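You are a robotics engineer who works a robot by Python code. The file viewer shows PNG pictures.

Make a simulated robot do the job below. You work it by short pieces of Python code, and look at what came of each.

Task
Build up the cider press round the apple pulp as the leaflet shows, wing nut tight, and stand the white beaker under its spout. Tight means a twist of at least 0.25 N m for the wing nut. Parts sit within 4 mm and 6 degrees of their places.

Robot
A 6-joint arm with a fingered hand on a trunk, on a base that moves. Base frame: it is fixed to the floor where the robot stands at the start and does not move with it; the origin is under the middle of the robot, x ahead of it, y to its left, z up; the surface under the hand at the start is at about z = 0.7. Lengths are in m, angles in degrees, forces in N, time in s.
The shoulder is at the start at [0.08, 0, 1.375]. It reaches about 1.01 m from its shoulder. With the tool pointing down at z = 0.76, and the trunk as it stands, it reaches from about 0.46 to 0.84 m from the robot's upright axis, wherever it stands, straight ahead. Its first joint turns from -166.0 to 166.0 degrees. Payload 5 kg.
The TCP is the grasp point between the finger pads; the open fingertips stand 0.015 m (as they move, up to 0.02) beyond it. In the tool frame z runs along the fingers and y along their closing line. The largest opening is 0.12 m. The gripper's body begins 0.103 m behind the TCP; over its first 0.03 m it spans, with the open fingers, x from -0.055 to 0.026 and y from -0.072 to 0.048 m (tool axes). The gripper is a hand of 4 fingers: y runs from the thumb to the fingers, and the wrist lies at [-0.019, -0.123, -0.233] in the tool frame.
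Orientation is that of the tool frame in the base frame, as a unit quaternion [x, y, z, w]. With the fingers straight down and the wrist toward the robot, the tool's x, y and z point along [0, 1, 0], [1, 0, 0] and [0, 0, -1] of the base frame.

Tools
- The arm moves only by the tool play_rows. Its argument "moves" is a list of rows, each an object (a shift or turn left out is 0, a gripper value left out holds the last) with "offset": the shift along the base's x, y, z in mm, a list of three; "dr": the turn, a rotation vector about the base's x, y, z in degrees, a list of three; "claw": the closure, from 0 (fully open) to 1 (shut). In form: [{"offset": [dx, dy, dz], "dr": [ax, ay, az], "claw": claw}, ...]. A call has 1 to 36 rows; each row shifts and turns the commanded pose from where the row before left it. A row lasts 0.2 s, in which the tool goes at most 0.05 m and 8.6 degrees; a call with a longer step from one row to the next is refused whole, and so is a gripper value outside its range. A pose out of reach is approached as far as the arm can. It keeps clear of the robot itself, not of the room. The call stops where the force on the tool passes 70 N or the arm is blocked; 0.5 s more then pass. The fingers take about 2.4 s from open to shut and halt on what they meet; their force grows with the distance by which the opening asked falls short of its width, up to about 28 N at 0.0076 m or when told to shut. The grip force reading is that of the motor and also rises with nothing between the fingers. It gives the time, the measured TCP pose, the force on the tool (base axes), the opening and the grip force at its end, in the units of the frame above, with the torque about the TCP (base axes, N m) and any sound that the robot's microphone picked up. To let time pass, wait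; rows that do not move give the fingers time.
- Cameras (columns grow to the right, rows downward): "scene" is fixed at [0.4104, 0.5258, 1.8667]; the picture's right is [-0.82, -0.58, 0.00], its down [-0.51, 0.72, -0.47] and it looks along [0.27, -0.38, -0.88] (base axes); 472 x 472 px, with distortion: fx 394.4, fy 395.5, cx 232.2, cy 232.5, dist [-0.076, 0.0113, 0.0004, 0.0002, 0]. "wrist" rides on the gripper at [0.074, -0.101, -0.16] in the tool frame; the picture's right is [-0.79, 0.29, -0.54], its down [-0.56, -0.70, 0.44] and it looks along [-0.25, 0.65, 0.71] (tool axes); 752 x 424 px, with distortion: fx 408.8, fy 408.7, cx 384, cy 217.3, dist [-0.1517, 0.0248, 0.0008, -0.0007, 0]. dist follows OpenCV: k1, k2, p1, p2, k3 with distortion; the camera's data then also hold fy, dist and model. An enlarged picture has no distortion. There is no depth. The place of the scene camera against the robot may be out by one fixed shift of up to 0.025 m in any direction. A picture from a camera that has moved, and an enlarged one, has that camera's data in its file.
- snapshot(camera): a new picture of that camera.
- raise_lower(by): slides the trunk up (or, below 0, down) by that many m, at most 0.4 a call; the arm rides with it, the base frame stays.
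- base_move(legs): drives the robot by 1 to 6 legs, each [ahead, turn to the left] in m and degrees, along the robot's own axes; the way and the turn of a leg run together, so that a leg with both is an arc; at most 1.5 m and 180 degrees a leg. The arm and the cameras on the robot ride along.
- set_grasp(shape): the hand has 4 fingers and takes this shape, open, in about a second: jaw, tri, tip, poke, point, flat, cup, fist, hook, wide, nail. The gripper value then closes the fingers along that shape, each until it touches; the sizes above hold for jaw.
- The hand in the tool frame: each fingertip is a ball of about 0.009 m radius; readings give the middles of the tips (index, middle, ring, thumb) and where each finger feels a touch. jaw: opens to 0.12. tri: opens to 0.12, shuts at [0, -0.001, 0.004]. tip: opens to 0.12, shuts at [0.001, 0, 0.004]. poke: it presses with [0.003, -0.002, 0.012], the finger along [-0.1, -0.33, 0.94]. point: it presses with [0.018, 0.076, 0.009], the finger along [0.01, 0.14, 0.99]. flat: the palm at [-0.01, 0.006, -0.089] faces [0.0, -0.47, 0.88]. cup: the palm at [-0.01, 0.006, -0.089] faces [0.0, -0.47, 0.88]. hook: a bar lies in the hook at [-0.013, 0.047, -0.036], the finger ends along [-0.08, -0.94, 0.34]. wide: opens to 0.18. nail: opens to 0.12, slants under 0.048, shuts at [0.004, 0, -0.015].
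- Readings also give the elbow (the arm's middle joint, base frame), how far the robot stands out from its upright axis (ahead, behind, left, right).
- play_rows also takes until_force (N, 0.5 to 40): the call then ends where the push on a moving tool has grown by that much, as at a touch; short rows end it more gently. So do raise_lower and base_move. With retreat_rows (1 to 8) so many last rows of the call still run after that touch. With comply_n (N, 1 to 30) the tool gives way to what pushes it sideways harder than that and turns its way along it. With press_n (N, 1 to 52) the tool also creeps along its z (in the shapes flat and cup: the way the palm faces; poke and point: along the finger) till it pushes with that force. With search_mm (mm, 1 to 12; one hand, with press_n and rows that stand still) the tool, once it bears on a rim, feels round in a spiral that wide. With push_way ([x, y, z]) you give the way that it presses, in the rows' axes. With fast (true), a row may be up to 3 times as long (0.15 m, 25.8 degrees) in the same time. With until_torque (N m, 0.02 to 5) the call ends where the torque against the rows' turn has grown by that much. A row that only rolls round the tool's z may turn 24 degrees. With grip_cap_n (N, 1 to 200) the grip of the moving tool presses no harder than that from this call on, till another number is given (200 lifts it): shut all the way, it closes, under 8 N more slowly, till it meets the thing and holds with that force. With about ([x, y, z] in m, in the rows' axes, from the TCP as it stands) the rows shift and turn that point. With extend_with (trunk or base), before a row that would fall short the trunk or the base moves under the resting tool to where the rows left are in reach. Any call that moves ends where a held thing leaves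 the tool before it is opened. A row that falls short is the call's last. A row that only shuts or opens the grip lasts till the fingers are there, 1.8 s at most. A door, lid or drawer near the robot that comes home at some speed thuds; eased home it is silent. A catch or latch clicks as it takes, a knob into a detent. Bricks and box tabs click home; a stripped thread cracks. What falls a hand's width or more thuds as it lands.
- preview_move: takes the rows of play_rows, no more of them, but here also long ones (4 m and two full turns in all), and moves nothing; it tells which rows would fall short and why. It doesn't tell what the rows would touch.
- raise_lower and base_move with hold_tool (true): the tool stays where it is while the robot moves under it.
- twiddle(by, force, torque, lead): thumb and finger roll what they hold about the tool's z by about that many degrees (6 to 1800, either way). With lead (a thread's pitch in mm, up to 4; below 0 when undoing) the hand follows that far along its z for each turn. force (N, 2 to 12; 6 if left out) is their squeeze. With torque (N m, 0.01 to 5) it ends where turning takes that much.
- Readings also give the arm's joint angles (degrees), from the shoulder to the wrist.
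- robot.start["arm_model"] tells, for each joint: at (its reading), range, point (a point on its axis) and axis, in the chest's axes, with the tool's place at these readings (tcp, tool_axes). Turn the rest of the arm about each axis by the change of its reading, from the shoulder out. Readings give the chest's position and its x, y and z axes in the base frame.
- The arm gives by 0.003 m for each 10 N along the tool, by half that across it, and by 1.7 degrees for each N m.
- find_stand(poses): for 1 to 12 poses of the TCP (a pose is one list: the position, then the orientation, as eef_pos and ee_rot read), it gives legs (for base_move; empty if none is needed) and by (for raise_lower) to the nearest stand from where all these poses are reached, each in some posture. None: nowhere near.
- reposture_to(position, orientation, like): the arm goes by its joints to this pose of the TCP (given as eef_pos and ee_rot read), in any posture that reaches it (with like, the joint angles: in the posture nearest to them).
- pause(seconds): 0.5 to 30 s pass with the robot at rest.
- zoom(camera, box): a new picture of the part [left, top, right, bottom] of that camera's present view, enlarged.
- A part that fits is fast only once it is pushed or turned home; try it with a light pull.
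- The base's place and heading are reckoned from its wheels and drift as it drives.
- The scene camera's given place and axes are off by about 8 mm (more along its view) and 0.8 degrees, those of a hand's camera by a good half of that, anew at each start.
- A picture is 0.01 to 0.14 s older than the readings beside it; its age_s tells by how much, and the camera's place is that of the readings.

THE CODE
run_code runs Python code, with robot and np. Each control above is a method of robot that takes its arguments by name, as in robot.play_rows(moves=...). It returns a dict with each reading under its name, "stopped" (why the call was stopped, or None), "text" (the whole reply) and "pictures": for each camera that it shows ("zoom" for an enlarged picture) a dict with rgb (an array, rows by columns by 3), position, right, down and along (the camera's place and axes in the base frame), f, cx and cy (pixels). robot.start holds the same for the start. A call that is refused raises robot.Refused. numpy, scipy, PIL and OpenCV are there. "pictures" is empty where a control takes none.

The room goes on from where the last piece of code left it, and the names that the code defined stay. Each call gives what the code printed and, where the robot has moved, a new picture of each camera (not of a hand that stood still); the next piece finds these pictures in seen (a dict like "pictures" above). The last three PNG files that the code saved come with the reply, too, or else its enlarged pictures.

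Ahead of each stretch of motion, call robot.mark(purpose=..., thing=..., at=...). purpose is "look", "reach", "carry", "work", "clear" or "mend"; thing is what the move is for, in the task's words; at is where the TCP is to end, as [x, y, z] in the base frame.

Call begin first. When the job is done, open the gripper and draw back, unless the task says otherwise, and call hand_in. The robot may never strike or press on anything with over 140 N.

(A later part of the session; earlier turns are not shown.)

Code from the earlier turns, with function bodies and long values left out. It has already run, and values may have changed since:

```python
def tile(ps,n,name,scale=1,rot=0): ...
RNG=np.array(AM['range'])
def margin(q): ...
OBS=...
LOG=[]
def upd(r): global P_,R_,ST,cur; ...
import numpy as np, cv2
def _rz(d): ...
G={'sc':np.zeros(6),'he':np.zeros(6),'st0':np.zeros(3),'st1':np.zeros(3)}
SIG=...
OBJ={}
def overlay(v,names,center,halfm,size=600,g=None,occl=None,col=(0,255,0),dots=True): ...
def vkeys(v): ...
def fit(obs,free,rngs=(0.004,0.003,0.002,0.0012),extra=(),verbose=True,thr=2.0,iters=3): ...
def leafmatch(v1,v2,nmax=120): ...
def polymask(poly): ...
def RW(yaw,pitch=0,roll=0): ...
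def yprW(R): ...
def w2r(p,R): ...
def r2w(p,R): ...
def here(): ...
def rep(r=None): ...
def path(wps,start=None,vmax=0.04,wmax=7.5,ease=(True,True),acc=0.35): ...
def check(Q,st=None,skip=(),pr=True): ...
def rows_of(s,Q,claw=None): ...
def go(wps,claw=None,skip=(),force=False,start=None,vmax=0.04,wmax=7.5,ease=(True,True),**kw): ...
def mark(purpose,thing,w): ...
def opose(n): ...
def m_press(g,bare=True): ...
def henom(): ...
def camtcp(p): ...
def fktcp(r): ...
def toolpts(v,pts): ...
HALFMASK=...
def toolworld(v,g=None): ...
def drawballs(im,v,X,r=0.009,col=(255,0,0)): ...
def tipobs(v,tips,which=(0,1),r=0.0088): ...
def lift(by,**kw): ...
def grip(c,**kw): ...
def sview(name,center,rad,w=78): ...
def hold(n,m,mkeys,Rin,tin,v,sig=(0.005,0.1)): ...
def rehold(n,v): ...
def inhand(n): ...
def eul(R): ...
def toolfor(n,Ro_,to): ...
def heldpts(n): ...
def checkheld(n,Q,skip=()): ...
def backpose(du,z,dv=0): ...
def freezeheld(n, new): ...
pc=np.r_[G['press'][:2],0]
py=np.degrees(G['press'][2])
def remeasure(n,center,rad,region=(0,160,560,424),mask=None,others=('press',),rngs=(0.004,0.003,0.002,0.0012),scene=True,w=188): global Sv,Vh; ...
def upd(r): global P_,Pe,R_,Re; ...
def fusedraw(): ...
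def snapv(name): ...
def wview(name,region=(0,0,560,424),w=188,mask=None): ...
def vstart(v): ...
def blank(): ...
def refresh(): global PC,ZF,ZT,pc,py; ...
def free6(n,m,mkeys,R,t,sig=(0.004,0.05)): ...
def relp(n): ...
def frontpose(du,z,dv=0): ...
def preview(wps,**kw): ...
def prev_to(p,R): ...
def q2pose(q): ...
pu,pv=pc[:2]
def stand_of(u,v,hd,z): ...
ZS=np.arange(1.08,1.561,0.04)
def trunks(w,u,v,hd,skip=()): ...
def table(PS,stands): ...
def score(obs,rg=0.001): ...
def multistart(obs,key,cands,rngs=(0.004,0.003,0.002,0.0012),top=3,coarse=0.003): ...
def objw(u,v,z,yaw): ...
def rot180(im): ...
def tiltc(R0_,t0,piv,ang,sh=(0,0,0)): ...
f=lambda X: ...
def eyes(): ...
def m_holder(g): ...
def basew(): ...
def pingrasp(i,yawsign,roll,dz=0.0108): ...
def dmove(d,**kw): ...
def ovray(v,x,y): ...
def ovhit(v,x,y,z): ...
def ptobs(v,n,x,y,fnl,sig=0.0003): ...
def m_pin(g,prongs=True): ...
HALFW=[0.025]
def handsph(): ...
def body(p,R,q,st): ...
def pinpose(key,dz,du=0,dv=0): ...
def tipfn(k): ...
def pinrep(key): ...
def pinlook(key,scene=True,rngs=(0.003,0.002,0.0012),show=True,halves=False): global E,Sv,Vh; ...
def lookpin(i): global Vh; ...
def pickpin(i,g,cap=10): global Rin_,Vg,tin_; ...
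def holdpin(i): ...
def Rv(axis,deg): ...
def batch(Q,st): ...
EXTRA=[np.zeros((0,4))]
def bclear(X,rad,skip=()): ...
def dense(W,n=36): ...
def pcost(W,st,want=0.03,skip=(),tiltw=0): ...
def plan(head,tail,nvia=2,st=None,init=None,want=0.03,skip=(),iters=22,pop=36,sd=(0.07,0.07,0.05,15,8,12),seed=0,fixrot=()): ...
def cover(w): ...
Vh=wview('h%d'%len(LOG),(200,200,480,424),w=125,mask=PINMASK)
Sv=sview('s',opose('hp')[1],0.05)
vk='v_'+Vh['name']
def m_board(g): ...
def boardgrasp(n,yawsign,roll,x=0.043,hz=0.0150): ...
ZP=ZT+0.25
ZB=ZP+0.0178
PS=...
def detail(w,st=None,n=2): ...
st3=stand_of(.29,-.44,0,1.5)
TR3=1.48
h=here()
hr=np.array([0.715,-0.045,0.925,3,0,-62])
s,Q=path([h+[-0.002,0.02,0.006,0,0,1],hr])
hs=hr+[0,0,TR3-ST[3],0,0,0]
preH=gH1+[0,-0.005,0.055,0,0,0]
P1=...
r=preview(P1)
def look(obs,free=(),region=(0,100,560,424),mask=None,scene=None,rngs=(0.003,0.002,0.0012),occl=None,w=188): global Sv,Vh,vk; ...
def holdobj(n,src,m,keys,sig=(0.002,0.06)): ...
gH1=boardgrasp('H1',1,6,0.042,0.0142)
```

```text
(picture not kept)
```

```python
HALFW[0]=0.022
bc=(opose('pA')[1]+opose('pB')[1])/2; byaw=(eul(opose('pA')[0])[0]%360-180+eul(opose('pB')[0])[0])/2; print(bc-pc,byaw,py)
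def boardpose(side,du,z,dv=0): return toolfor('hH',_rz(byaw+(0 if side>0 else 180)),np.r_[pc[0],bc[1],0]+_rz(byaw)@[side*(0.0012+du),dv,z])
h=here(); e=boardpose(1,0.004,0.988); mark('carry','first half board',boardpose(1,0,ZP))
wps=[h+[0.002,-0.003,0.06,0,0,0],[0.73,-0.45,0.95,90,0,6],[0.795,-0.37,1.04,90,0,6],boardpose(1,0.022,1.002,-0.035),boardpose(1,0.012,0.993,-0.002),e]
s,Q=path(wps); checkheld('hH',Q); check(Q); r=preview(wps)
```

```text
[0.0008 0.0001 0.8207] -0.044999999999994315 0.46546226803078394
held {'table': (0.0148, 0), 'tray': (0.0508, 4), 'spindle': (0.0014, 15), 'pulp': (0.039, 15), 'basket': (0.008, 15), 'upR': (0.0156, 15), 'upL': (0.0155, 15)}
rows 16 joint margin -1.8 min elbow 61 max dq 8 clear (0.034, 'spindle', 15) BAD [(6, [6]), (7, [6]), (8, [6]), (9, [6])] qend [ -33.   36.    0.   75.   39. -103.  -64.]
would fall short: row 8 (row 8: joint 5 at its end (1 is at the shoulder); short by 0.02 m and 0.0 degrees; another posture of the arm reaches the last pose; with extend_with the robot looks for a place from which the rows are in reach)
fingertips at the last pose, as now bent (base frame): [[0.8, 0.024, 1.02], [0.821, 0.03, 1.017], [0.856, 0.011, 1.088], [0.821, -0.014, 1.021]]
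at 181 s; pictures: scene, wrist
```

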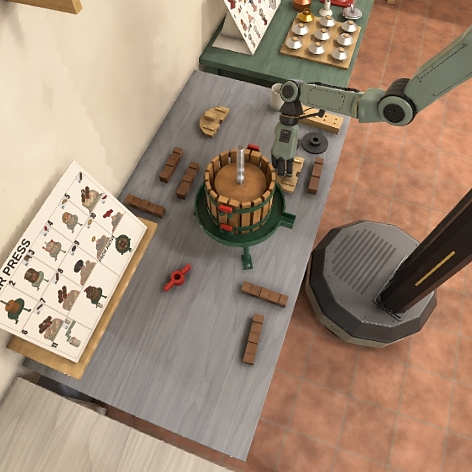

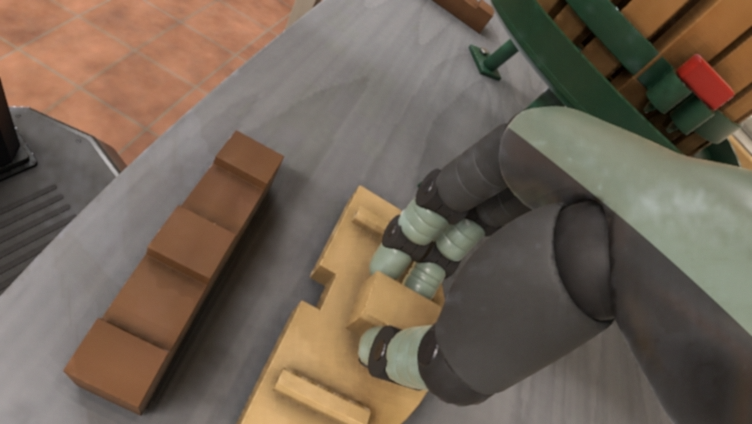

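```python
lift(0.078)
e=boardpose(1,0.012,0.988)
wps=[[0.72,-0.45,0.95,90,0,6],[0.795,-0.37,1.04,90,0,6],boardpose(1,0.026,1.0,-0.045),e]
s,Q=path(wps); assert checkheld('hH',Q)>0.001; assert check(Q)[0]
go(wps)
def lookheld(n,others,center,rad,mask,region=(0,100,560,424),scene=True,rngs=(0.003,0.002,0.0012),occ=()):
    global Vh,Sv,vk
    Vh=wview('h%d'%len(LOG),region,mask=mask); rehold(n,Vh); vk='v_'+Vh['name']; SIG[vk]=np.r_[[0.0012]*3,[0.002]*3]; oc_=[n]+list(others)+list(occ)
    O=[(Vh,k,oc_) for k in [n]+list(others)]
    fit(O,[vk,n],rngs=rngs[:-1],verbose=False)
    if scene: Sv=sview('s',center,rad); O.append((Sv,n,oc_))
    fit(O,[vk,n],rngs=rngs[-2:],verbose=2); relp(n)
    tile([overlay(v,oc_,center,rad*1.1,700) for v in ([Vh,Sv] if scene else [Vh])],2 if scene else 1,'a.png')
GRIPMASK=polymask([(365,270),(385,225),(440,165),(510,105),(580,100),(752,170),(752,424),(665,424),(612,330),(490,405),(430,395),(360,370),(355,328),(425,320),(430,300),(400,290)])
PR=['press','pA','pB']
def m_press2(g): return m_press(g,False)
OBJ['press']['m']=m_press2
lookheld('hH',PR,[0.76,-0.2,1.0],0.1,GRIPMASK,region=(0,0,560,424))
```

```text
t 182.4 stop None W [ 0.6509 -0.45    0.8146] [90.7  0.1  6. ] F [-0.2  0.1 -1.2] T [-0.01  0.    0.02] w 0.0211 gf 18.7 trunk 1.558 q [-5.9, 16.5, 0.0, 56.9, 34.0, -90.2, -108.5]
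   > touch: [[0.0112, 0.0123, 0.0058], [-0.0119, 0.0122, 0.0055], -, [0.0003, -0.0149, 0.0029]]
held {'tray': (0.0503, 2), 'spindle': (0.0064, 13), 'pulp': (0.039, 13), 'basket': (0.008, 13), 'upR': (0.0112, 12), 'upL': (0.0155, 13)}
rows 14 joint margin 6.9 min elbow 59 max dq 4 clear (0.041, 'spindle', 13)  [] qend [-33.  35.   0.  62.  37. -93. -72.]
rows 14 joint margin 6.9 min elbow 59 max dq 4 clear (0.041, 'spindle', 13)  [] qend [-33.  35.   0.  62.  37. -93. -72.]
t 185.7 stop None W [ 0.792  -0.1987  1.0219] [89.7 -0.2  6.2] F [ 0.5  0.5 -2. ] T [ 0.06 -0.02  0.01] w 0.0218 gf 18.1 trunk 1.558 q [-33.2, 35.0, 0.0, 62.6, 37.1, -93.2, -71.3]
   > touch: [[0.0105, 0.012, 0.0048], [-0.0115, 0.0116, 0.005], -, [0.0002, -0.0159, 0.0028]]
   > joints allow a turn about the tool's z of: [180.0, -30.0]
   err [-1.1 -0.5 -1.3] [-0.39 -0.31  0.21]
h71/hH:35/72,0.20 h71/press:91/132,0.11 h71/pB:118/178,0.20 s/hH:82/118,0.46
   v_h71 [-0.0011  0.0012  0.0002  0.0004 -0.0003  0.0004] +- [0.3 0.3 0.3 1.  0.9 1. ]
   hH [ 0.0006 -0.0002 -0.0032 -0.0081 -0.0265 -0.001 ] +- [ 0.3  0.3  0.5  6.7 12.1  4.2]
hH ypr [-0.87 -1.32  0.19] rel mm [ 11.6   0.9 288.8]
at 186 s; pictures: scene, wrist, a.png
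```

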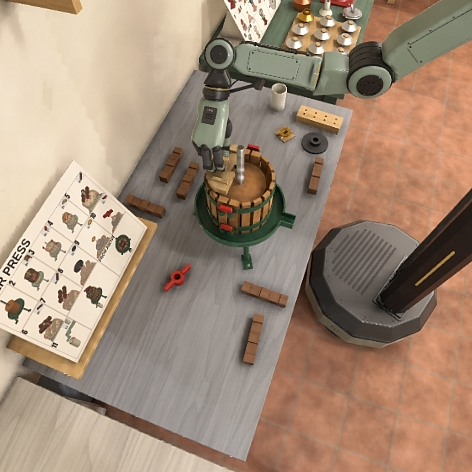

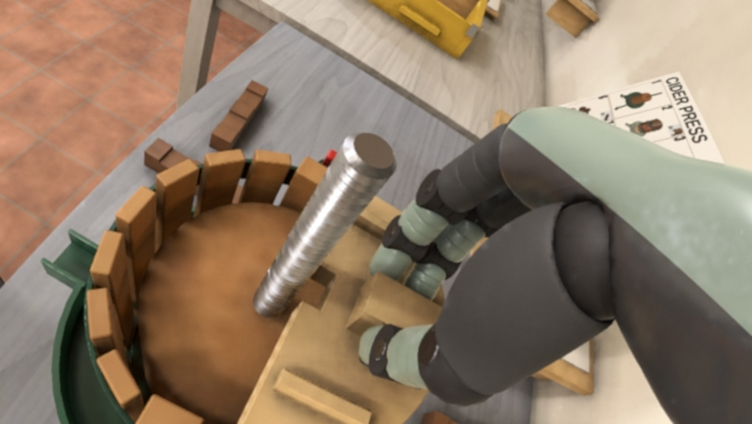

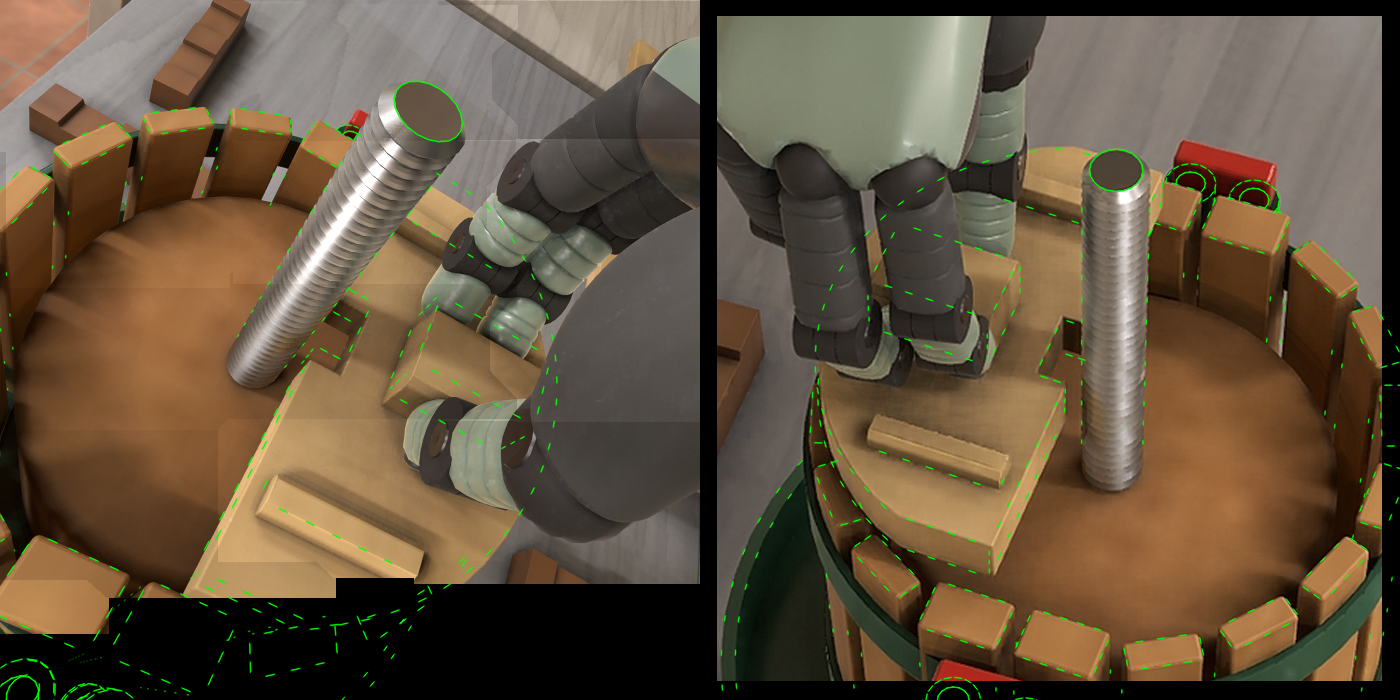

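```python
def refit(n,others,center,rad,cands,scene=True,occ=()):
    oc_=[n]+list(others)+list(occ); O=[(Vh,n,oc_)]+([(Sv,n,oc_)] if scene else []); G[n][:]=0
    multistart(O,n,cands,rngs=(0.002,0.0012,0.001),coarse=0.0015,top=3)
    fit(O+[(Vh,k,oc_) for k in others],[vk,n],rngs=(0.0012,0.001),verbose=2); relp(n)
    tile([overlay(v,oc_,center,rad*1.1,700) for v in ([Vh,Sv] if scene else [Vh])],2 if scene else 1,'a.png')
CAND=[[a,b,c,0,0,0] for a in (-.001,0,.001) for b in (-.003,-.002,-.001,0,.001,.002,.003) for c in (0,0.001)]
refit('hH',PR,[0.76,-0.2,1.0],0.1,CAND)
```

```text
start [-0.001 -0.003  0.001  0.     0.     0.   ] -> [-0.0015 -0.0028  0.001   0.0107  0.009  -0.0036] 103.2
  start [-0.001 -0.003  0.     0.     0.     0.   ] -> [-0.0014 -0.0028  0.001   0.0112  0.0083 -0.0035] 103.9
  start [-0.001 -0.002  0.     0.     0.     0.   ] -> [-0.0015 -0.0028  0.001   0.0111  0.0091 -0.0036] 103.9
h71/hH:56/74,0.16 s/hH:89/117,0.24 h71/press:91/132,0.11 h71/pB:118/178,0.21
   v_h71 [-0.001   0.0013  0.0002  0.0001 -0.0001  0.0005] +- [0.3 0.3 0.2 1.  1.  1. ]
   hH [-0.0014 -0.0028  0.0009  0.0113  0.009  -0.0036] +- [0.3 0.2 0.4 4.9 9.  3.2]
hH ypr [-0.6   0.72 -0.92] rel mm [ 11.9  -2.5 286. ]
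at 186 s; pictures: a.png
```

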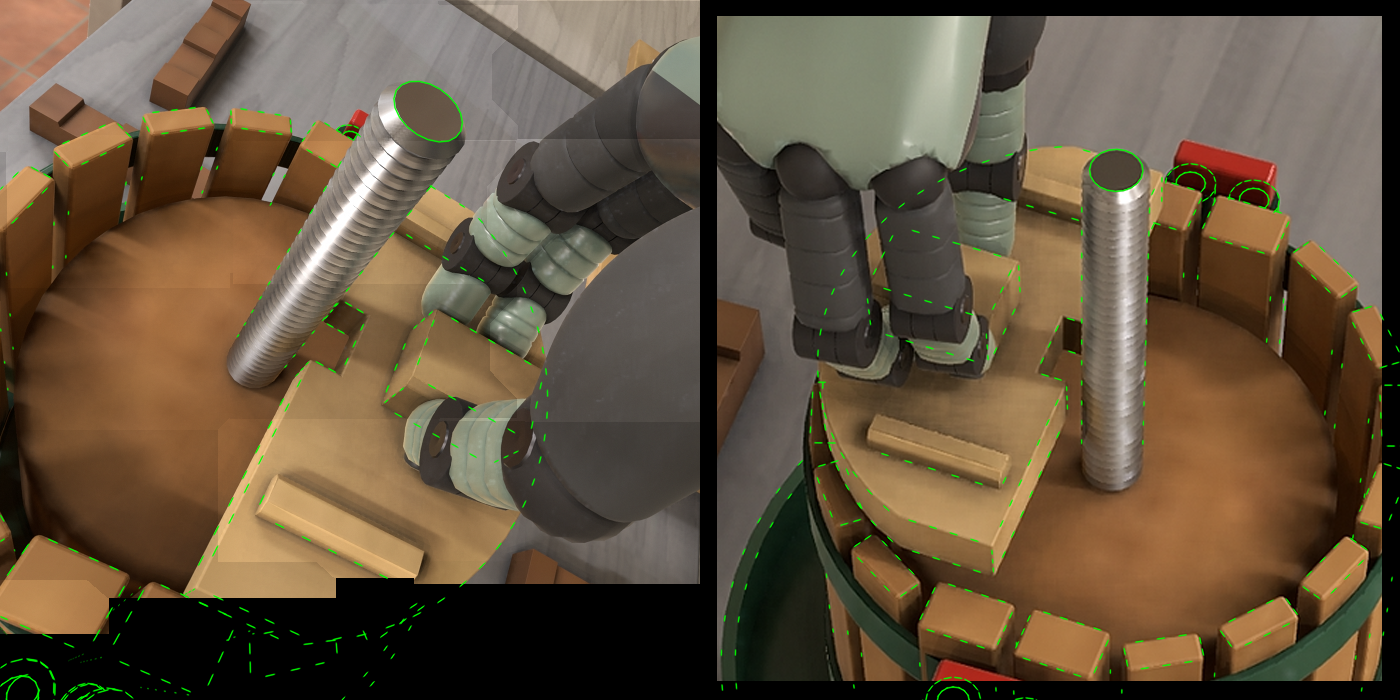

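```python
import inspect, time
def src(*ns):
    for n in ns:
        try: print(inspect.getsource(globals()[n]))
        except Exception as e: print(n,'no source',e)
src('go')
print(OBS)
print(HALFW,EXTRA)
print({k:np.round(v,4) for k,v in G.items() if not k.startswith('v') and len(k)<9})
print(list(OBJ.keys()))
print(CAND)
print(here(), vstart(Vh), boardpose(1,0,0.985), boardpose(1,0,ZP-0.002))
```

```text
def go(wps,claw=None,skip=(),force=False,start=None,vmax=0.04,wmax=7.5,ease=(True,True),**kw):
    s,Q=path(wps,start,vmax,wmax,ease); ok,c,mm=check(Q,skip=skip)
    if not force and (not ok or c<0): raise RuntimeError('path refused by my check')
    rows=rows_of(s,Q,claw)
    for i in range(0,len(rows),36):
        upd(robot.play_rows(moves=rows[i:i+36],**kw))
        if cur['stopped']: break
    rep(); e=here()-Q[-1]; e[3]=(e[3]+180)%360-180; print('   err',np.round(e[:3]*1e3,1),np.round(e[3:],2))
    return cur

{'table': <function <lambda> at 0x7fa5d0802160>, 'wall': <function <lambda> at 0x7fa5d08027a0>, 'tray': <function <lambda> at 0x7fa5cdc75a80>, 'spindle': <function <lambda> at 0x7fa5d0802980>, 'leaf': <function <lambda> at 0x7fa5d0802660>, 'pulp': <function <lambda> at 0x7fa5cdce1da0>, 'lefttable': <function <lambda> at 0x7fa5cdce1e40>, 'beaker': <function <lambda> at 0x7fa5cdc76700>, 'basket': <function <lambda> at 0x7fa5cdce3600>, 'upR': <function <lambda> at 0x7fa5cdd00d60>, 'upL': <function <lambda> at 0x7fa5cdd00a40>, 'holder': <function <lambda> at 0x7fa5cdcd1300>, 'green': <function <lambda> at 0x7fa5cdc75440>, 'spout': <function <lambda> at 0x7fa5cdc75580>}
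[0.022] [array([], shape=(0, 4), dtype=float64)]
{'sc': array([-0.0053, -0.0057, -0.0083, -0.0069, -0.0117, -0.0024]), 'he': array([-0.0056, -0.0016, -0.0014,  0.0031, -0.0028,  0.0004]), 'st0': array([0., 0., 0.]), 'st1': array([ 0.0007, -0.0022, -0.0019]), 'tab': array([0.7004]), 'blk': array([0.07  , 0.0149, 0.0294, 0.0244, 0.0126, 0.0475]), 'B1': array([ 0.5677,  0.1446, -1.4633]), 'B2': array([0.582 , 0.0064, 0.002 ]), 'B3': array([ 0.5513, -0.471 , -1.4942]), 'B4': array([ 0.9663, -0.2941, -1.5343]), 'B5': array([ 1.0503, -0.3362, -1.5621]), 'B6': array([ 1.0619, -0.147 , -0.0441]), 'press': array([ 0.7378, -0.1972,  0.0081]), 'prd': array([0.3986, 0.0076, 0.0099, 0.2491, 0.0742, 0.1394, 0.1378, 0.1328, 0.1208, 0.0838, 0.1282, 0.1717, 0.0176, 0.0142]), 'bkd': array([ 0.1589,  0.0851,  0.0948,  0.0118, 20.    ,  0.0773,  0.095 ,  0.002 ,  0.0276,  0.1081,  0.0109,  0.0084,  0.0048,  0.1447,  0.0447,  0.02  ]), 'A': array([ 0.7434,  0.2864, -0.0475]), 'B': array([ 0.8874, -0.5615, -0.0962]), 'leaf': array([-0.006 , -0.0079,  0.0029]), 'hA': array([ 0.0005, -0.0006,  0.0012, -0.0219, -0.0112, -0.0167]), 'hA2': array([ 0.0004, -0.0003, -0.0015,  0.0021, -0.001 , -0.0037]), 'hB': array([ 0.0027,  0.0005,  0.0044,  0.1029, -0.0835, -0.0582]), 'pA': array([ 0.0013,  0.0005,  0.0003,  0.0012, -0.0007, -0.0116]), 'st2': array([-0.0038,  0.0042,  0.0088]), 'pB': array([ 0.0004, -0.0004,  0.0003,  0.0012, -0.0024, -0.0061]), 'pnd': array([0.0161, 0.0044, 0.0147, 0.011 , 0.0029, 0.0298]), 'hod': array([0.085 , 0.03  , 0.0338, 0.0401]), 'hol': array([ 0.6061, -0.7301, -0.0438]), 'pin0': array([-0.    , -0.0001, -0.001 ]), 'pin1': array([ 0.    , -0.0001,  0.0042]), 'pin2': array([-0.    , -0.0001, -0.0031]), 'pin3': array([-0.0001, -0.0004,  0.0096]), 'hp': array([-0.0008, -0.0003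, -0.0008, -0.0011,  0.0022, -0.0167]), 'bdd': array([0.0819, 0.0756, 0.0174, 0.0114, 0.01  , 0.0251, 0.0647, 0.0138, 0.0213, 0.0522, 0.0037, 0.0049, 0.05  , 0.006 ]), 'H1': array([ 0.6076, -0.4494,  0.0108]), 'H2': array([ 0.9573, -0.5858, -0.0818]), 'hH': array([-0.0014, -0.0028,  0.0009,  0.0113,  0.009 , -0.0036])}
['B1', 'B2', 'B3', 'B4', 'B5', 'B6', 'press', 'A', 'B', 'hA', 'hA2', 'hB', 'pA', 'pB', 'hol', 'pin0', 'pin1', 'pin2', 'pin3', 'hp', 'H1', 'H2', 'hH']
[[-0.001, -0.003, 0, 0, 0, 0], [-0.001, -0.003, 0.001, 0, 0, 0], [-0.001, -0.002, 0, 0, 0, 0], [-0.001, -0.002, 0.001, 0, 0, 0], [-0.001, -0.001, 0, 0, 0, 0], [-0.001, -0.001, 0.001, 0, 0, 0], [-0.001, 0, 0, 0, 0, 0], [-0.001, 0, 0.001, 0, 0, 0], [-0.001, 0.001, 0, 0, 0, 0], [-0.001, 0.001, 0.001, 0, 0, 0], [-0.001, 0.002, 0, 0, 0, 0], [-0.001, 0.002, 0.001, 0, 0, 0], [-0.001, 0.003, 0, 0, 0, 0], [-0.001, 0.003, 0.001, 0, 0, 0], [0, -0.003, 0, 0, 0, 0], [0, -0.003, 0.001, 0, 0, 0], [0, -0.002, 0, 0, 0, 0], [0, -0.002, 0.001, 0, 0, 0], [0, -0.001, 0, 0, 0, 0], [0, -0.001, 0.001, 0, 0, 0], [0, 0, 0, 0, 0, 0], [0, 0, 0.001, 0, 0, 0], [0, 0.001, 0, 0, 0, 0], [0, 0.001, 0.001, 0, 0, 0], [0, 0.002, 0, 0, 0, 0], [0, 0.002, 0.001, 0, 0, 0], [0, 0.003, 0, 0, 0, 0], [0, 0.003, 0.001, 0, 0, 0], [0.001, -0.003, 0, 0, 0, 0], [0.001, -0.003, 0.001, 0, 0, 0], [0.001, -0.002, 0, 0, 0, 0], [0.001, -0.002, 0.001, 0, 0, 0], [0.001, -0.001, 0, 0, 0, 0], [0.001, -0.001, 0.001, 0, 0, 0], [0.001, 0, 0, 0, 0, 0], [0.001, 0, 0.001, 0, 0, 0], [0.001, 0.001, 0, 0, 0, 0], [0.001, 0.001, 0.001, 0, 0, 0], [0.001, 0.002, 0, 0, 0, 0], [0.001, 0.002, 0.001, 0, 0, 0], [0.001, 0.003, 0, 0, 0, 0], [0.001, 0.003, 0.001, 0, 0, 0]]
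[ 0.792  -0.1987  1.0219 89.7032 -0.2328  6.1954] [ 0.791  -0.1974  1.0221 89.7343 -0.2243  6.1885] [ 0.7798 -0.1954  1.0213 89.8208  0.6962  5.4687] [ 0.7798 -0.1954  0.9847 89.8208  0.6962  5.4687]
at 186 s; pictures: none, as the robot has not moved
```

```python
w1=boardpose(1,0,0.985); w2=boardpose(1,0,ZP-0.002)
mark('carry','half board',w2)
go([w1],start=vstart(Vh),until_force=4,force=True)
lookheld('hH',PR,[pu,pv,0.98],0.10,GRIPMASK)
```

```text
rows 1 joint margin 21.5 min elbow 67 max dq 0 clear (0.031, 'spindle', 0)  [] qend [-33.  32.   0.  67.  38. -93. -71.]
t 186.5 stop None W [ 0.782  -0.1962  1.0219] [90.   1.   5.2] F [-0.5 -0.2 -1.7] T [ 0.01 -0.01 -0.03] w 0.0219 gf 18.0 trunk 1.558 q [-33.3, 32.6, 0.0, 66.5, 38.2, -93.4, -71.3]
   > touch: [[0.0107, 0.0121, 0.0049], [-0.0118, 0.0118, 0.0052], -, [-0.0003, -0.0159, 0.0028]]
   > joints allow a turn about the tool's z of: [190.0, -40.0]
   err [ 2.2 -0.8  0.6] [ 0.21  0.33 -0.26]
h72/hH:43/62,0.11 h72/press:85/128,0.11 h72/pA:3/106,0.07 h72/pB:126/204,0.22 s/hH:93/121,0.26
   v_h72 [-0.0014  0.0011 -0.0001  0.0009 -0.0001  0.0004] +- [0.3 0.3 0.2 1.  1.  1. ]
   hH [-0.0013 -0.003   0.0006  0.0118  0.0056  0.0029] +- [0.3 0.2 0.4 6.  9.1 3.2]
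hH ypr [-0.66 -0.45  0.31] rel mm [  2.1   0.6 285.2]
at 187 s; pictures: scene, wrist, a.png
```

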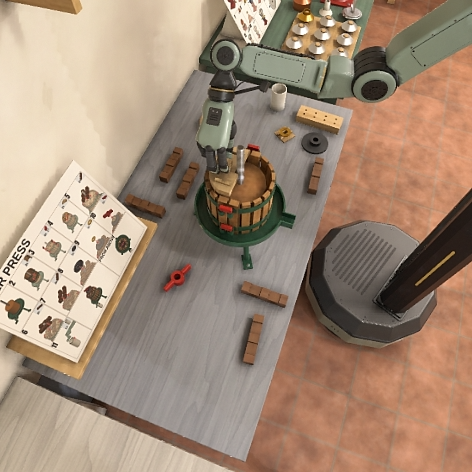

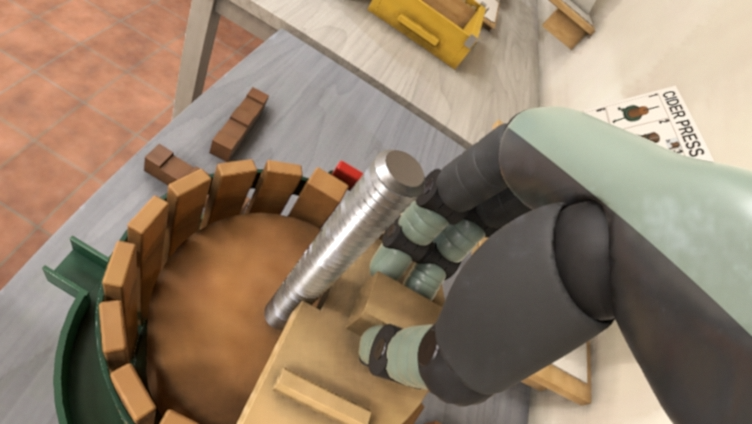

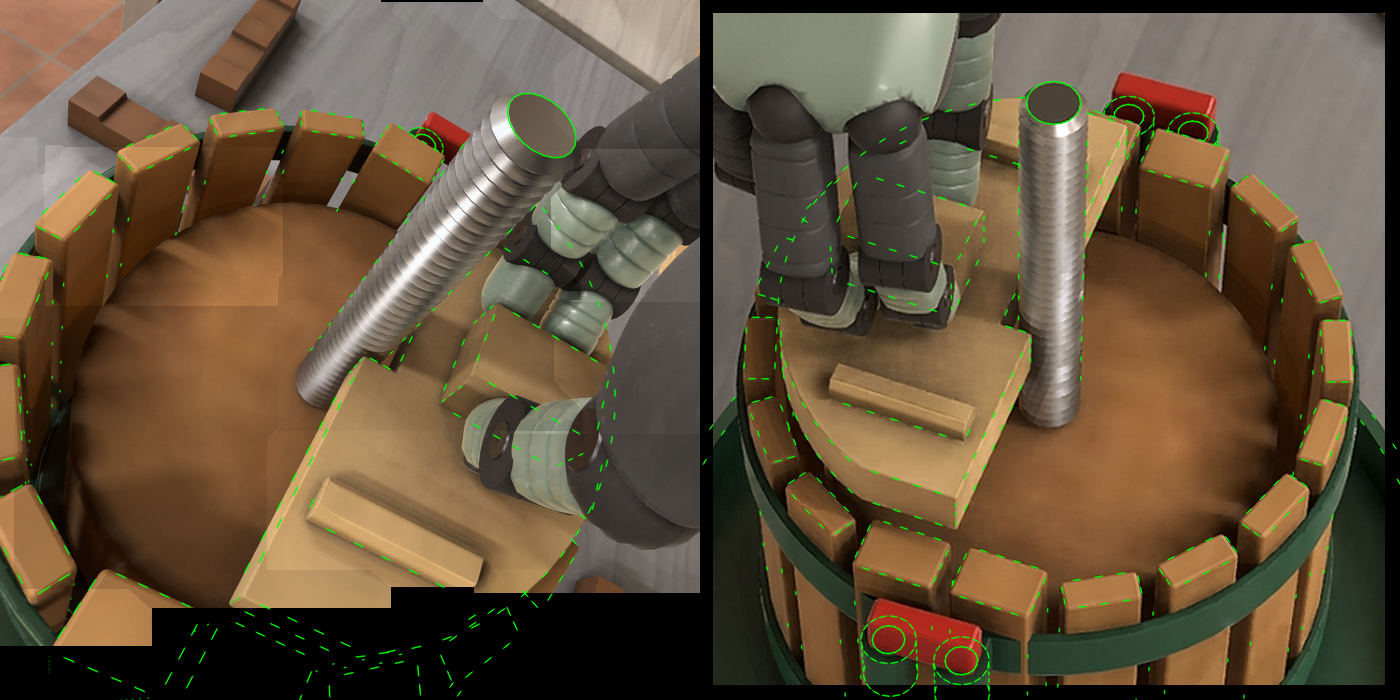

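```python
print(bc,pc,byaw)
w2=boardpose(1,0,ZP-0.003); w1=boardpose(1,0,0.980)
go([w1,w2],start=vstart(Vh),until_force=5,force=True)
lookheld('hH',PR,[pu,pv,0.97],0.10,GRIPMASK)
```

```text
[ 0.7386 -0.1971  0.8207] [ 0.7378 -0.1972  0.    ] -0.044999999999994315
rows 3 joint margin 22.6 min elbow 60 max dq 3 clear (0.02, 'spindle', 2)  [] qend [-34.  33.   0.  60.  38. -88. -75.]
t 188.8 stop stopped in row 3: the force on the tool changed by as much as was asked; the commanded pose now lies on the row's line, as far along as the tool got W [ 0.781  -0.1965  0.9867] [90.   0.4  5.6] F [-0.2 -0.6 -1.2] T [ 0.02  0.01 -0.01] w 0.0219 gf 18.1 trunk 1.558 q [-33.5, 32.9, 0.0, 60.2, 37.5, -89.0, -74.5]
   > touch: [[0.0119, 0.0117, 0.0038], [-0.011, 0.0123, 0.0048], -, [-0.0003, -0.0158, 0.0031]]
   > joints allow a turn about the tool's z of: [180.0, -30.0]
   > stopped in row 3: the force on the tool changed by as much as was asked; the commanded pose now lies on the row's line, as far along as the tool got
   err [ 1.  -1.3  3.3] [-0.17 -0.39 -0.07]
h73/hH:43/58,0.19 h73/press:75/126,0.11 h73/pA:5/111,0.33 h73/pB:128/199,0.23 s/hH:71/101,0.16
   v_h73 [-0.0011  0.0014 -0.0003  0.0011  0.0005  0.0012] +- [0.3 0.3 0.2 1.1 1.  1. ]
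   hH [-0.0009 -0.0027  0.0004  0.0075  0.0035  0.0057] +- [0.3 0.3 0.5 7.3 9.2 3.6]
hH ypr [-0.8  -0.16 -0.1 ] rel mm [  0.8   0.9 250.2]
at 189 s; pictures: scene, wrist, a.png
```

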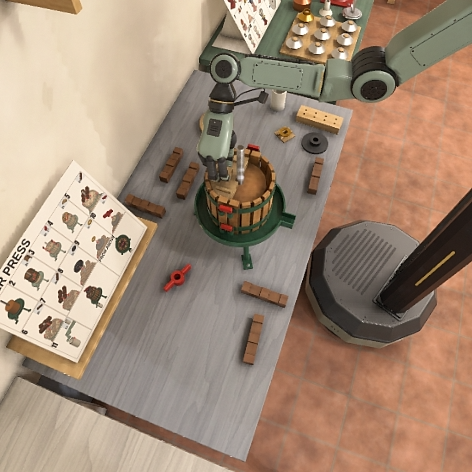

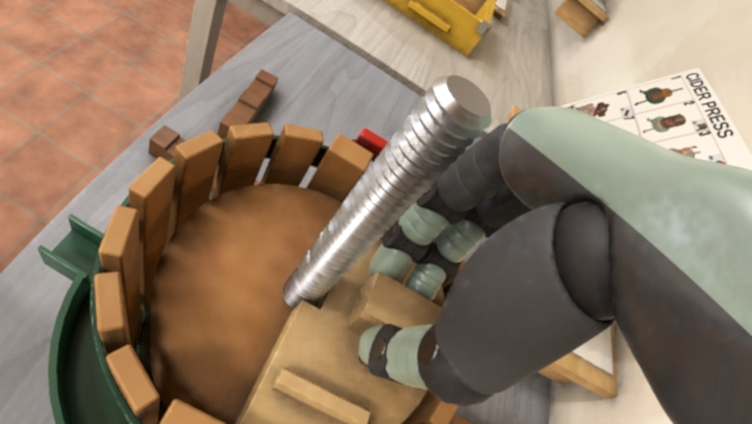

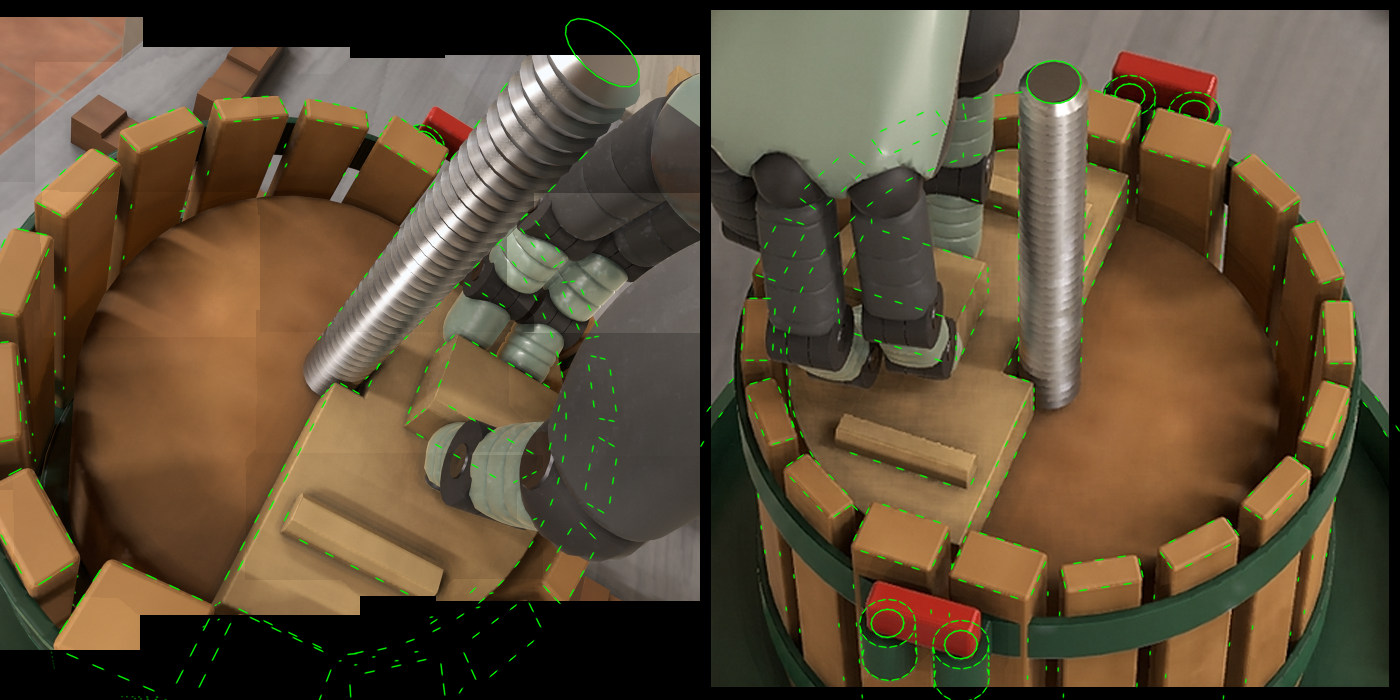

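```python
R1,t1=opose('hH'); free6('pH1',m_board,['bdd'],R1,t1,sig=(0.002,0.03))
mark('clear','half board',here()+[0,0,0.13,0,0,0])
grip(0.62)
print(cur['text'])
def frontw(yaw,roll,x=0.05,z=None): 
    return np.r_[np.array([pu-x,pv,ZP+0.0174+0.015])-RW(yaw,0,roll)@[0,0,0.004],yaw,0,roll]
PS={'H2a':boardgrasp('H2',-1,-20,0.05),'plA':frontw(90,-20),'plAup':frontw(90,-20)+[-0.02,0,0.04,0,0,0],
    'H2b':boardgrasp('H2',1,6,0.043),'plB':frontw(-90,6,0.043),'plBup':frontw(-90,6,0.043)+[-0.02,0,0.04,0,0,0]}
table(PS,[(0.169,-0.426,-20.5),(0.24,-0.45,-20),(0.286,-0.47,-20),(0.29,-0.44,0),(0.33,-0.44,0),(0.30,-0.38,0)])
blank()
```

```text
t 190.5 stop None W [ 0.7805 -0.1967  0.9864] [90.   0.4  5.6] F [-0.4 -0.9  0.1] T [ 0.01 -0.04  0.  ] w 0.0446 gf 0.2 trunk 1.558 q [-33.5, 32.8, 0.0, 60.2, 37.5, -89.0, -74.5]
   > mean force: [0.1, 0.07, -0.11]
   > joints allow a turn about the tool's z of: [180.0, -30.0]
t: 190.5
eef_pos: [0.8092, 0.0079, 0.9867]
ee_rot: [-0.127, 0.991, -0.003, -0.049]
ft_force: [-0.1, -1.0, 0.1]
mean force: [0.1, 0.07, -0.11]
wrist_torque: [0.02, -0.04, 0.0]
grip_width: 0.0446
grasp_force: 0.2
shape: tri
fingertips: [[0.011, 0.0306, 0.0054], [-0.0107, 0.0323, 0.0053], [-0.0331, -0.0083, -0.0655], [0.0, -0.0329, 0.0028]]
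joint angles: [-33.5, 32.8, 0.0, 60.2, 37.5, -89.0, -74.5]
elbow: [0.5786, -0.257, 1.2375]
joints allow a turn about the tool's z of: [180.0, -30.0]
trunk travel left (down, up): [-0.836, 0.004]
robot x, y, heading: [0.2774, -0.3674, -6.0]
stands out: [0.638, 0.296, 0.51, 0.338]
chest position: [0.2754, -0.3669, 1.5578]
chest axes: [[0.9944, -0.1057, 0.0], [0.1057, 0.9944, -0.0001], [0.0, 0.0001, 1.0]]
          0.169,-0.426,  0.24,-0.45,-2  0.286,-0.47,-  0.29,-0.44,0   0.33,-0.44,0   0.3,-0.38,0  
H2a       .............  .............  ..#..........  ..##.........  ...###.......  .###.........
plA       ......#######  .......######  .......######  .......######  ........##...  ........###..
plAup     .......######  ........#####  ........#####  .........####  ..........#..  ..........#..
H2b       .............  .............  .###.........  .##..........  ...###.......  .#...........
plB       .............  .............  .............  .............  .............  .............
plBup     .............  .............  .............  .............  .............  .............
at 191 s; pictures: scene, wrist, z.png
```

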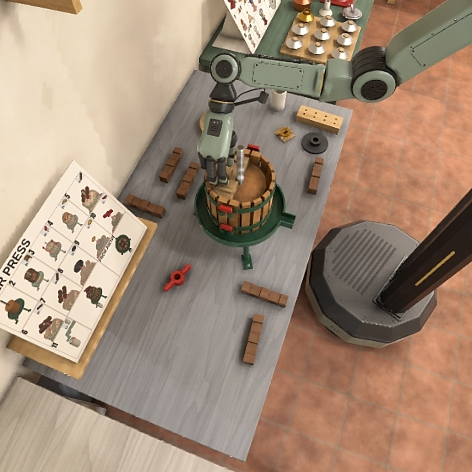

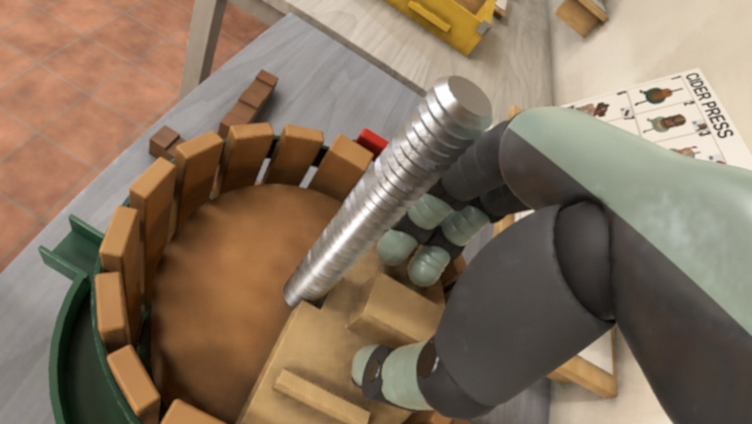

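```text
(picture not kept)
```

```python
print(handsph())
print(ZS)
def blkgrasp(n,yawsign,roll,h=0.021):
    R,t=opose(n); a=np.degrees(G[n][2]); a=a+180*np.round((yawsign-a)/180)
    return np.r_[t+[0,0,h]-RW(a,0,roll)@[-0.002,0,-0.003],a,0,roll]
ZB=ZP+0.0174
def blkplace(layer,side,yaw,roll,h=0.021,up=0):
    z=ZB+[0,0.0244,0.0488][layer-1]; o=[0,side*0.03] if layer!=2 else [side*0.03,0]
    return np.r_[np.array([pu+o[0],pv+o[1],z+h+up])-RW(yaw,0,roll)@[-0.002,0,-0.003],yaw,0,roll]
HALFW[0]=0.079
PS={'H2a':boardgrasp('H2',-1,-20,0.05),'plAup':frontw(90,-20)+[-0.02,0,0.04,0,0,0],
 'B5':blkgrasp('B5',90,-28),'L1l':blkplace(1,1,0,-28,up=0.005),'L1l^':blkplace(1,1,0,-28,up=0.05),
 'B4':blkgrasp('B4',90,8),'L1r':blkplace(1,-1,0,8,up=0.005),'L1r^':blkplace(1,-1,0,8,up=0.05),
 'B3+8':blkgrasp('B3',90,8),'B3-25':blkgrasp('B3',90,-25),'B3n+8':blkgrasp('B3',-90,8),'B3n-25':blkgrasp('B3',-90,-25),
 'B2+6':blkgrasp('B2',0,6),'B2-25':blkgrasp('B2',0,-25),'B1+6':blkgrasp('B1',90,6),'B1-25':blkgrasp('B1',90,-25),
 'B6+6':blkgrasp('B6',0,6),'B6-25':blkgrasp('B6',0,-25),
 'L2b':blkplace(2,1,90,6),'L2b^':blkplace(2,1,90,6,up=0.04),'L2f':blkplace(2,-1,90,-25),'L2f^':blkplace(2,-1,90,-25,up=0.04),
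 'L3l':blkplace(3,1,0,-20),'L3r':blkplace(3,-1,0,5),'L3l^':blkplace(3,1,0,-20,up=0.03),'L3r^':blkplace(3,-1,0,5,up=0.03)}
table(PS,[(0.286,-0.47,-20),(0.29,-0.44,0),(0.30,-0.47,0),(0.32,-0.50,0),(0.34,-0.50,10),(0.30,-0.0,0),(0.35,0.05,-20)])
HALFW[0]=0.031
```

```text
[[ 0.003   0.034  -0.017   0.0105]
 [ 0.008   0.0499 -0.04    0.012 ]
 [ 0.015   0.04   -0.09    0.015 ]
 [-0.04    0.035  -0.085   0.016 ]
 [-0.035   0.03   -0.042   0.011 ]
 [-0.035   0.005  -0.045   0.011 ]
 [-0.033  -0.007  -0.07    0.01  ]
 [ 0.002  -0.036  -0.018   0.012 ]
 [ 0.006  -0.0449 -0.05    0.017 ]
 [ 0.008  -0.04   -0.085   0.021 ]
 [-0.015   0.01   -0.118   0.034 ]
 [-0.038  -0.02   -0.125   0.022 ]
 [ 0.005   0.015  -0.11    0.022 ]]
[1.08 1.12 1.16 1.2  1.24 1.28 1.32 1.36 1.4  1.44 1.48 1.52 1.56]
          0.286,-0.47,-  0.29,-0.44,0   0.3,-0.47,0    0.32,-0.5,0    0.34,-0.5,10   0.3,-0.0,0     0.35,0.05,-20
H2a       ..#..........  ..##.........  ...#.........  ....#........  ....##.......  .............  .............
plAup     ........#####  .........####  ........#####  ........#####  .........###.  .............  .............
B5        ########.....  ########.....  #########....  .########....  .#########...  .............  .............
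L1l       .............  .............  .............  .............  .............  .............  .............
L1l^      .............  .............  .............  .............  .............  .............  .............
B4        ######.......  .######......  .######......  .#######.....  ..######.....  .............  .............
L1r       .......######  .......######  .......######  .......######  .......######  ........#####  .........####
L1r^      ........#####  ........#####  ........#####  ........#####  .........####  .........####  ..........###
B3+8      ..........###  .........####  ..........###  ............#  ............#  .............  .............
B3-25     .............  .............  .............  .............  .............  .............  .............
B3n+8     .............  .............  .............  .............  .............  ..###########  ...##########
B3n-25    ..........###  .........####  ..........###  ..........###  ..........###  .....#######.  .....########
B2+6      .###########.  ..###########  ..##########.  ..##########.  ..##########.  .............  .............
B2-25     ....####.....  .....#####...  .....####....  .....####....  .....####....  .............  .............
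B1+6      ...######....  ....######...  ....######...  ....#####....  ....######...  ...........##  .............
B1-25     .#########...  .###########.  .##########..  .#########...  ..#########..  .............  .............
B6+6      .............  .............  .............  .............  .............  .............  .............
B6-25     .............  .............  .............  .............  .............  .............  .............
L2b       .........####  ..........###  .........####  .........####  .........####  .............  .............
L2b^      ..........###  ...........##  ..........###  ..........###  ..........###  .............  .............
L2f       .............  .............  .............  .............  .............  .............  .............
L2f^      .............  .............  .............  .............  .............  .............  .............
L3l       .............  .............  .............  .............  .............  .............  .............
L3r       ........#####  ........#####  .........####  .........####  .........####  .........####  ..........###
L3l^      ..........###  ...........##  ...........##  ...........##  ............#  ..........###  .............
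L3r^      .........####  .........####  .........####  .........####  ..........###  ..........###  ..........###
at 191 s; pictures: none, as the robot has not moved
```

```python
_hs_tri=handsph
HM=['tri']
def _hs_wide():
    h=HALFW[0]; S=[]
    for xt,xb,dz in ((0.008,0.015,0),(-0.014,-0.012,0.001),(-0.036,-0.04,-0.004)):
        S+=[(xb,0.04,-0.09,0.015),((xt+xb)/2,0.04+(h-0.04)*0.75+0.005,-0.055,0.012),(xt,h+0.004,-0.025+dz,0.0105),(xt,h,-0.003+dz,0.009)]
    S+=[(0,-h,-0.003,0.009),(0.002,-h-0.002,-0.022,0.012),(0.006,-0.04-(h-0.04)*0.7,-0.052,0.017),(0.008,-0.045,-0.085,0.021),(-0.015,0.01,-0.118,0.034),(-0.038,-0.02,-0.125,0.022),(0.005,0.015,-0.11,0.022)]
    return np.array(S)
def handsph(): return _hs_wide() if HM[0]=='wide' else _hs_tri()
HM[0]='wide'; HALFW[0]=0.079
st3=stand_of(0.29,-0.44,0,1.52)
for r in (-15,-20,-24,-28,-32,-36):
    w=blkplace(1,1,0,r,up=0.005); q=batch([w],st3)[0][0]; print(r,detail(w,st3,3),np.round(q),margin(q))
for r in (0,4,8,12):
    w=blkplace(1,-1,0,r,up=0.005); q=batch([w],st3)[0][0]; print(r,detail(w,st3,3),np.round(q),margin(q))
for r in (-10,-15,-20,-25,-30):
    w=blkplace(2,-1,90,r); q=batch([w],st3)[0][0]; print('L2f',r,detail(w,st3,3),np.round(q),margin(q))
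for r in (-5,0,4,8):
    w=blkplace(2,1,90,r); q=batch([w],st3)[0][0]; print('L2b',r,detail(w,st3,3),np.round(q),margin(q))
for r in (0,-5,-10,-15,-20):
    w=blkplace(3,1,0,r); q=batch([w],st3)[0][0]; print('L3l',r,detail(w,st3,3),np.round(q),margin(q))
print(RNG)
```

```text
-15 [(-2.5, 'basket', 19), (2.0, 'spindle', 16), (28.8, 'pulp', 20)] [-52.   5.   0. 109. -37. -97.  37.] 17.79643587728559
-20 [(-2.5, 'basket', 19), (10.7, 'spindle', 16), (28.8, 'pulp', 20)] [ -54.    7.    0.  106.  -41. -100.   35.] 15.477865994271895
-24 [(-2.4, 'basket', 19), (17.8, 'spindle', 16), (28.8, 'pulp', 20)] [ -55.    8.    0.  103.  -44. -101.   34.] 13.843313079853047
-28 [(-2.3, 'basket', 19), (24.9, 'spindle', 16), (28.9, 'pulp', 20)] [ -56.   10.    0.  100.  -47. -103.   33.] 12.386655791748765
-32 [(-2.2, 'basket', 19), (29.0, 'pulp', 20), (32.0, 'spindle', 16)] [ -57.   11.    0.   97.  -49. -104.   32.] 11.090569206264433
-36 [(-2.0, 'basket', 19), (29.1, 'pulp', 20), (37.7, 'spindle', 8)] [ -58.   13.    0.   94.  -52. -105.   31.] 9.937722623896278
0 [(-2.2, 'basket', 19), (0.5, 'spindle', 18), (29.4, 'pulp', 20)] [-39.  -7.   0. 122. -22. -86.  34.] 9.715664662364013
4 [(-2.0, 'basket', 19), (6.8, 'spindle', 18), (29.5, 'pulp', 20)] [-36.  -8.   0. 124. -18. -83.  35.] 8.248390245588624
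8 [(-1.8, 'basket', 19), (13.4, 'spindle', 18), (29.7, 'pulp', 20)] [-34. -10.   0. 124. -14. -80.  35.] 6.80776225652513
12 [(-1.6, 'basket', 19), (20.2, 'spindle', 18), (29.9, 'pulp', 20)] [-31. -11.   0. 125. -10. -76.  34.] 5.412084089422109
L2f -10 [(5.0, 'spindle', 16), (17.0, 'basket', 19), (17.1, 'upR', 20)] [-21.  -2.   0. 121.  31. -95. -63.] 14.039205859232972
L2f -15 [(10.8, 'spindle', 16), (16.9, 'basket', 19), (16.9, 'upR', 20)] [-22.  -5.   0. 124.  29. -90. -65.] 11.309396894682116
L2f -20 [(16.7, 'upR', 20), (16.9, 'basket', 19), (17.0, 'spindle', 8)] [-24.  -8.   0. 126.  26. -85. -68.] 8.502019778405852
L2f -25 [(16.6, 'upR', 20), (17.0, 'basket', 19), (19.6, 'upL', 19)] [-25. -11.   0. 127.  24. -80. -70.] 5.6514228377710225
L2f -30 [(16.6, 'upR', 20), (17.1, 'basket', 19), (19.7, 'upL', 19)] [-27. -14.   0. 128.  22. -73. -72.] 2.804471781592177
L2b -5 [(2.2, 'spindle', 18), (17.1, 'basket', 19), (18.6, 'upR', 20)] [-17.   8.   0. 110.  34. -99. -64.] 16.299571911980678
L2b 0 [(7.4, 'spindle', 18), (17.2, 'basket', 19), (18.4, 'upR', 20)] [ -16.   10.    0.  106.   36. -102.  -62.] 13.102975765350564
L2b 4 [(12.3, 'spindle', 18), (17.4, 'basket', 19), (18.4, 'upR', 20)] [ -16.   12.    0.  103.   38. -104.  -60.] 10.8296592364334
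L2b 8 [(17.6, 'basket', 19), (17.7, 'spindle', 18), (18.4, 'upR', 20)] [ -15.   14.    0.  100.   39. -106.  -58.] 8.78993309757523
L3l 0 [(22.2, 'spindle', 16), (41.6, 'basket', 19), (72.8, 'pulp', 20)] [-46.   1.   0. 122. -26. -95.  37.] 17.846690787912685
L3l -5 [(24.5, 'spindle', 16), (41.5, 'basket', 19), (72.6, 'pulp', 20)] [-48.   3.   0. 120. -30. -98.  36.] 16.91693794851291
L3l -10 [(27.3, 'spindle', 16), (41.4, 'basket', 19), (72.5, 'pulp', 20)] [ -50.    5.    0.  117.  -34. -101.   34.] 14.288553901018233
L3l -15 [(30.8, 'spindle', 16), (41.3, 'basket', 19), (72.4, 'pulp', 20)] [ -52.    7.    0.  114.  -38. -103.   32.] 12.023691245139958
L3l -20 [(34.8, 'spindle', 16), (41.3, 'basket', 19), (72.5, 'pulp', 20)] [ -54.    9.    0.  111.  -42. -105.   30.] 10.09092677896011
[[-164.   164. ]
 [ -16.5  124. ]
 [   0.     0. ]
 [   2.   147. ]
 [-164.   164. ]
 [-115.   115. ]
 [-172.   172. ]]
at 191 s; pictures: none, as the robot has not moved
```

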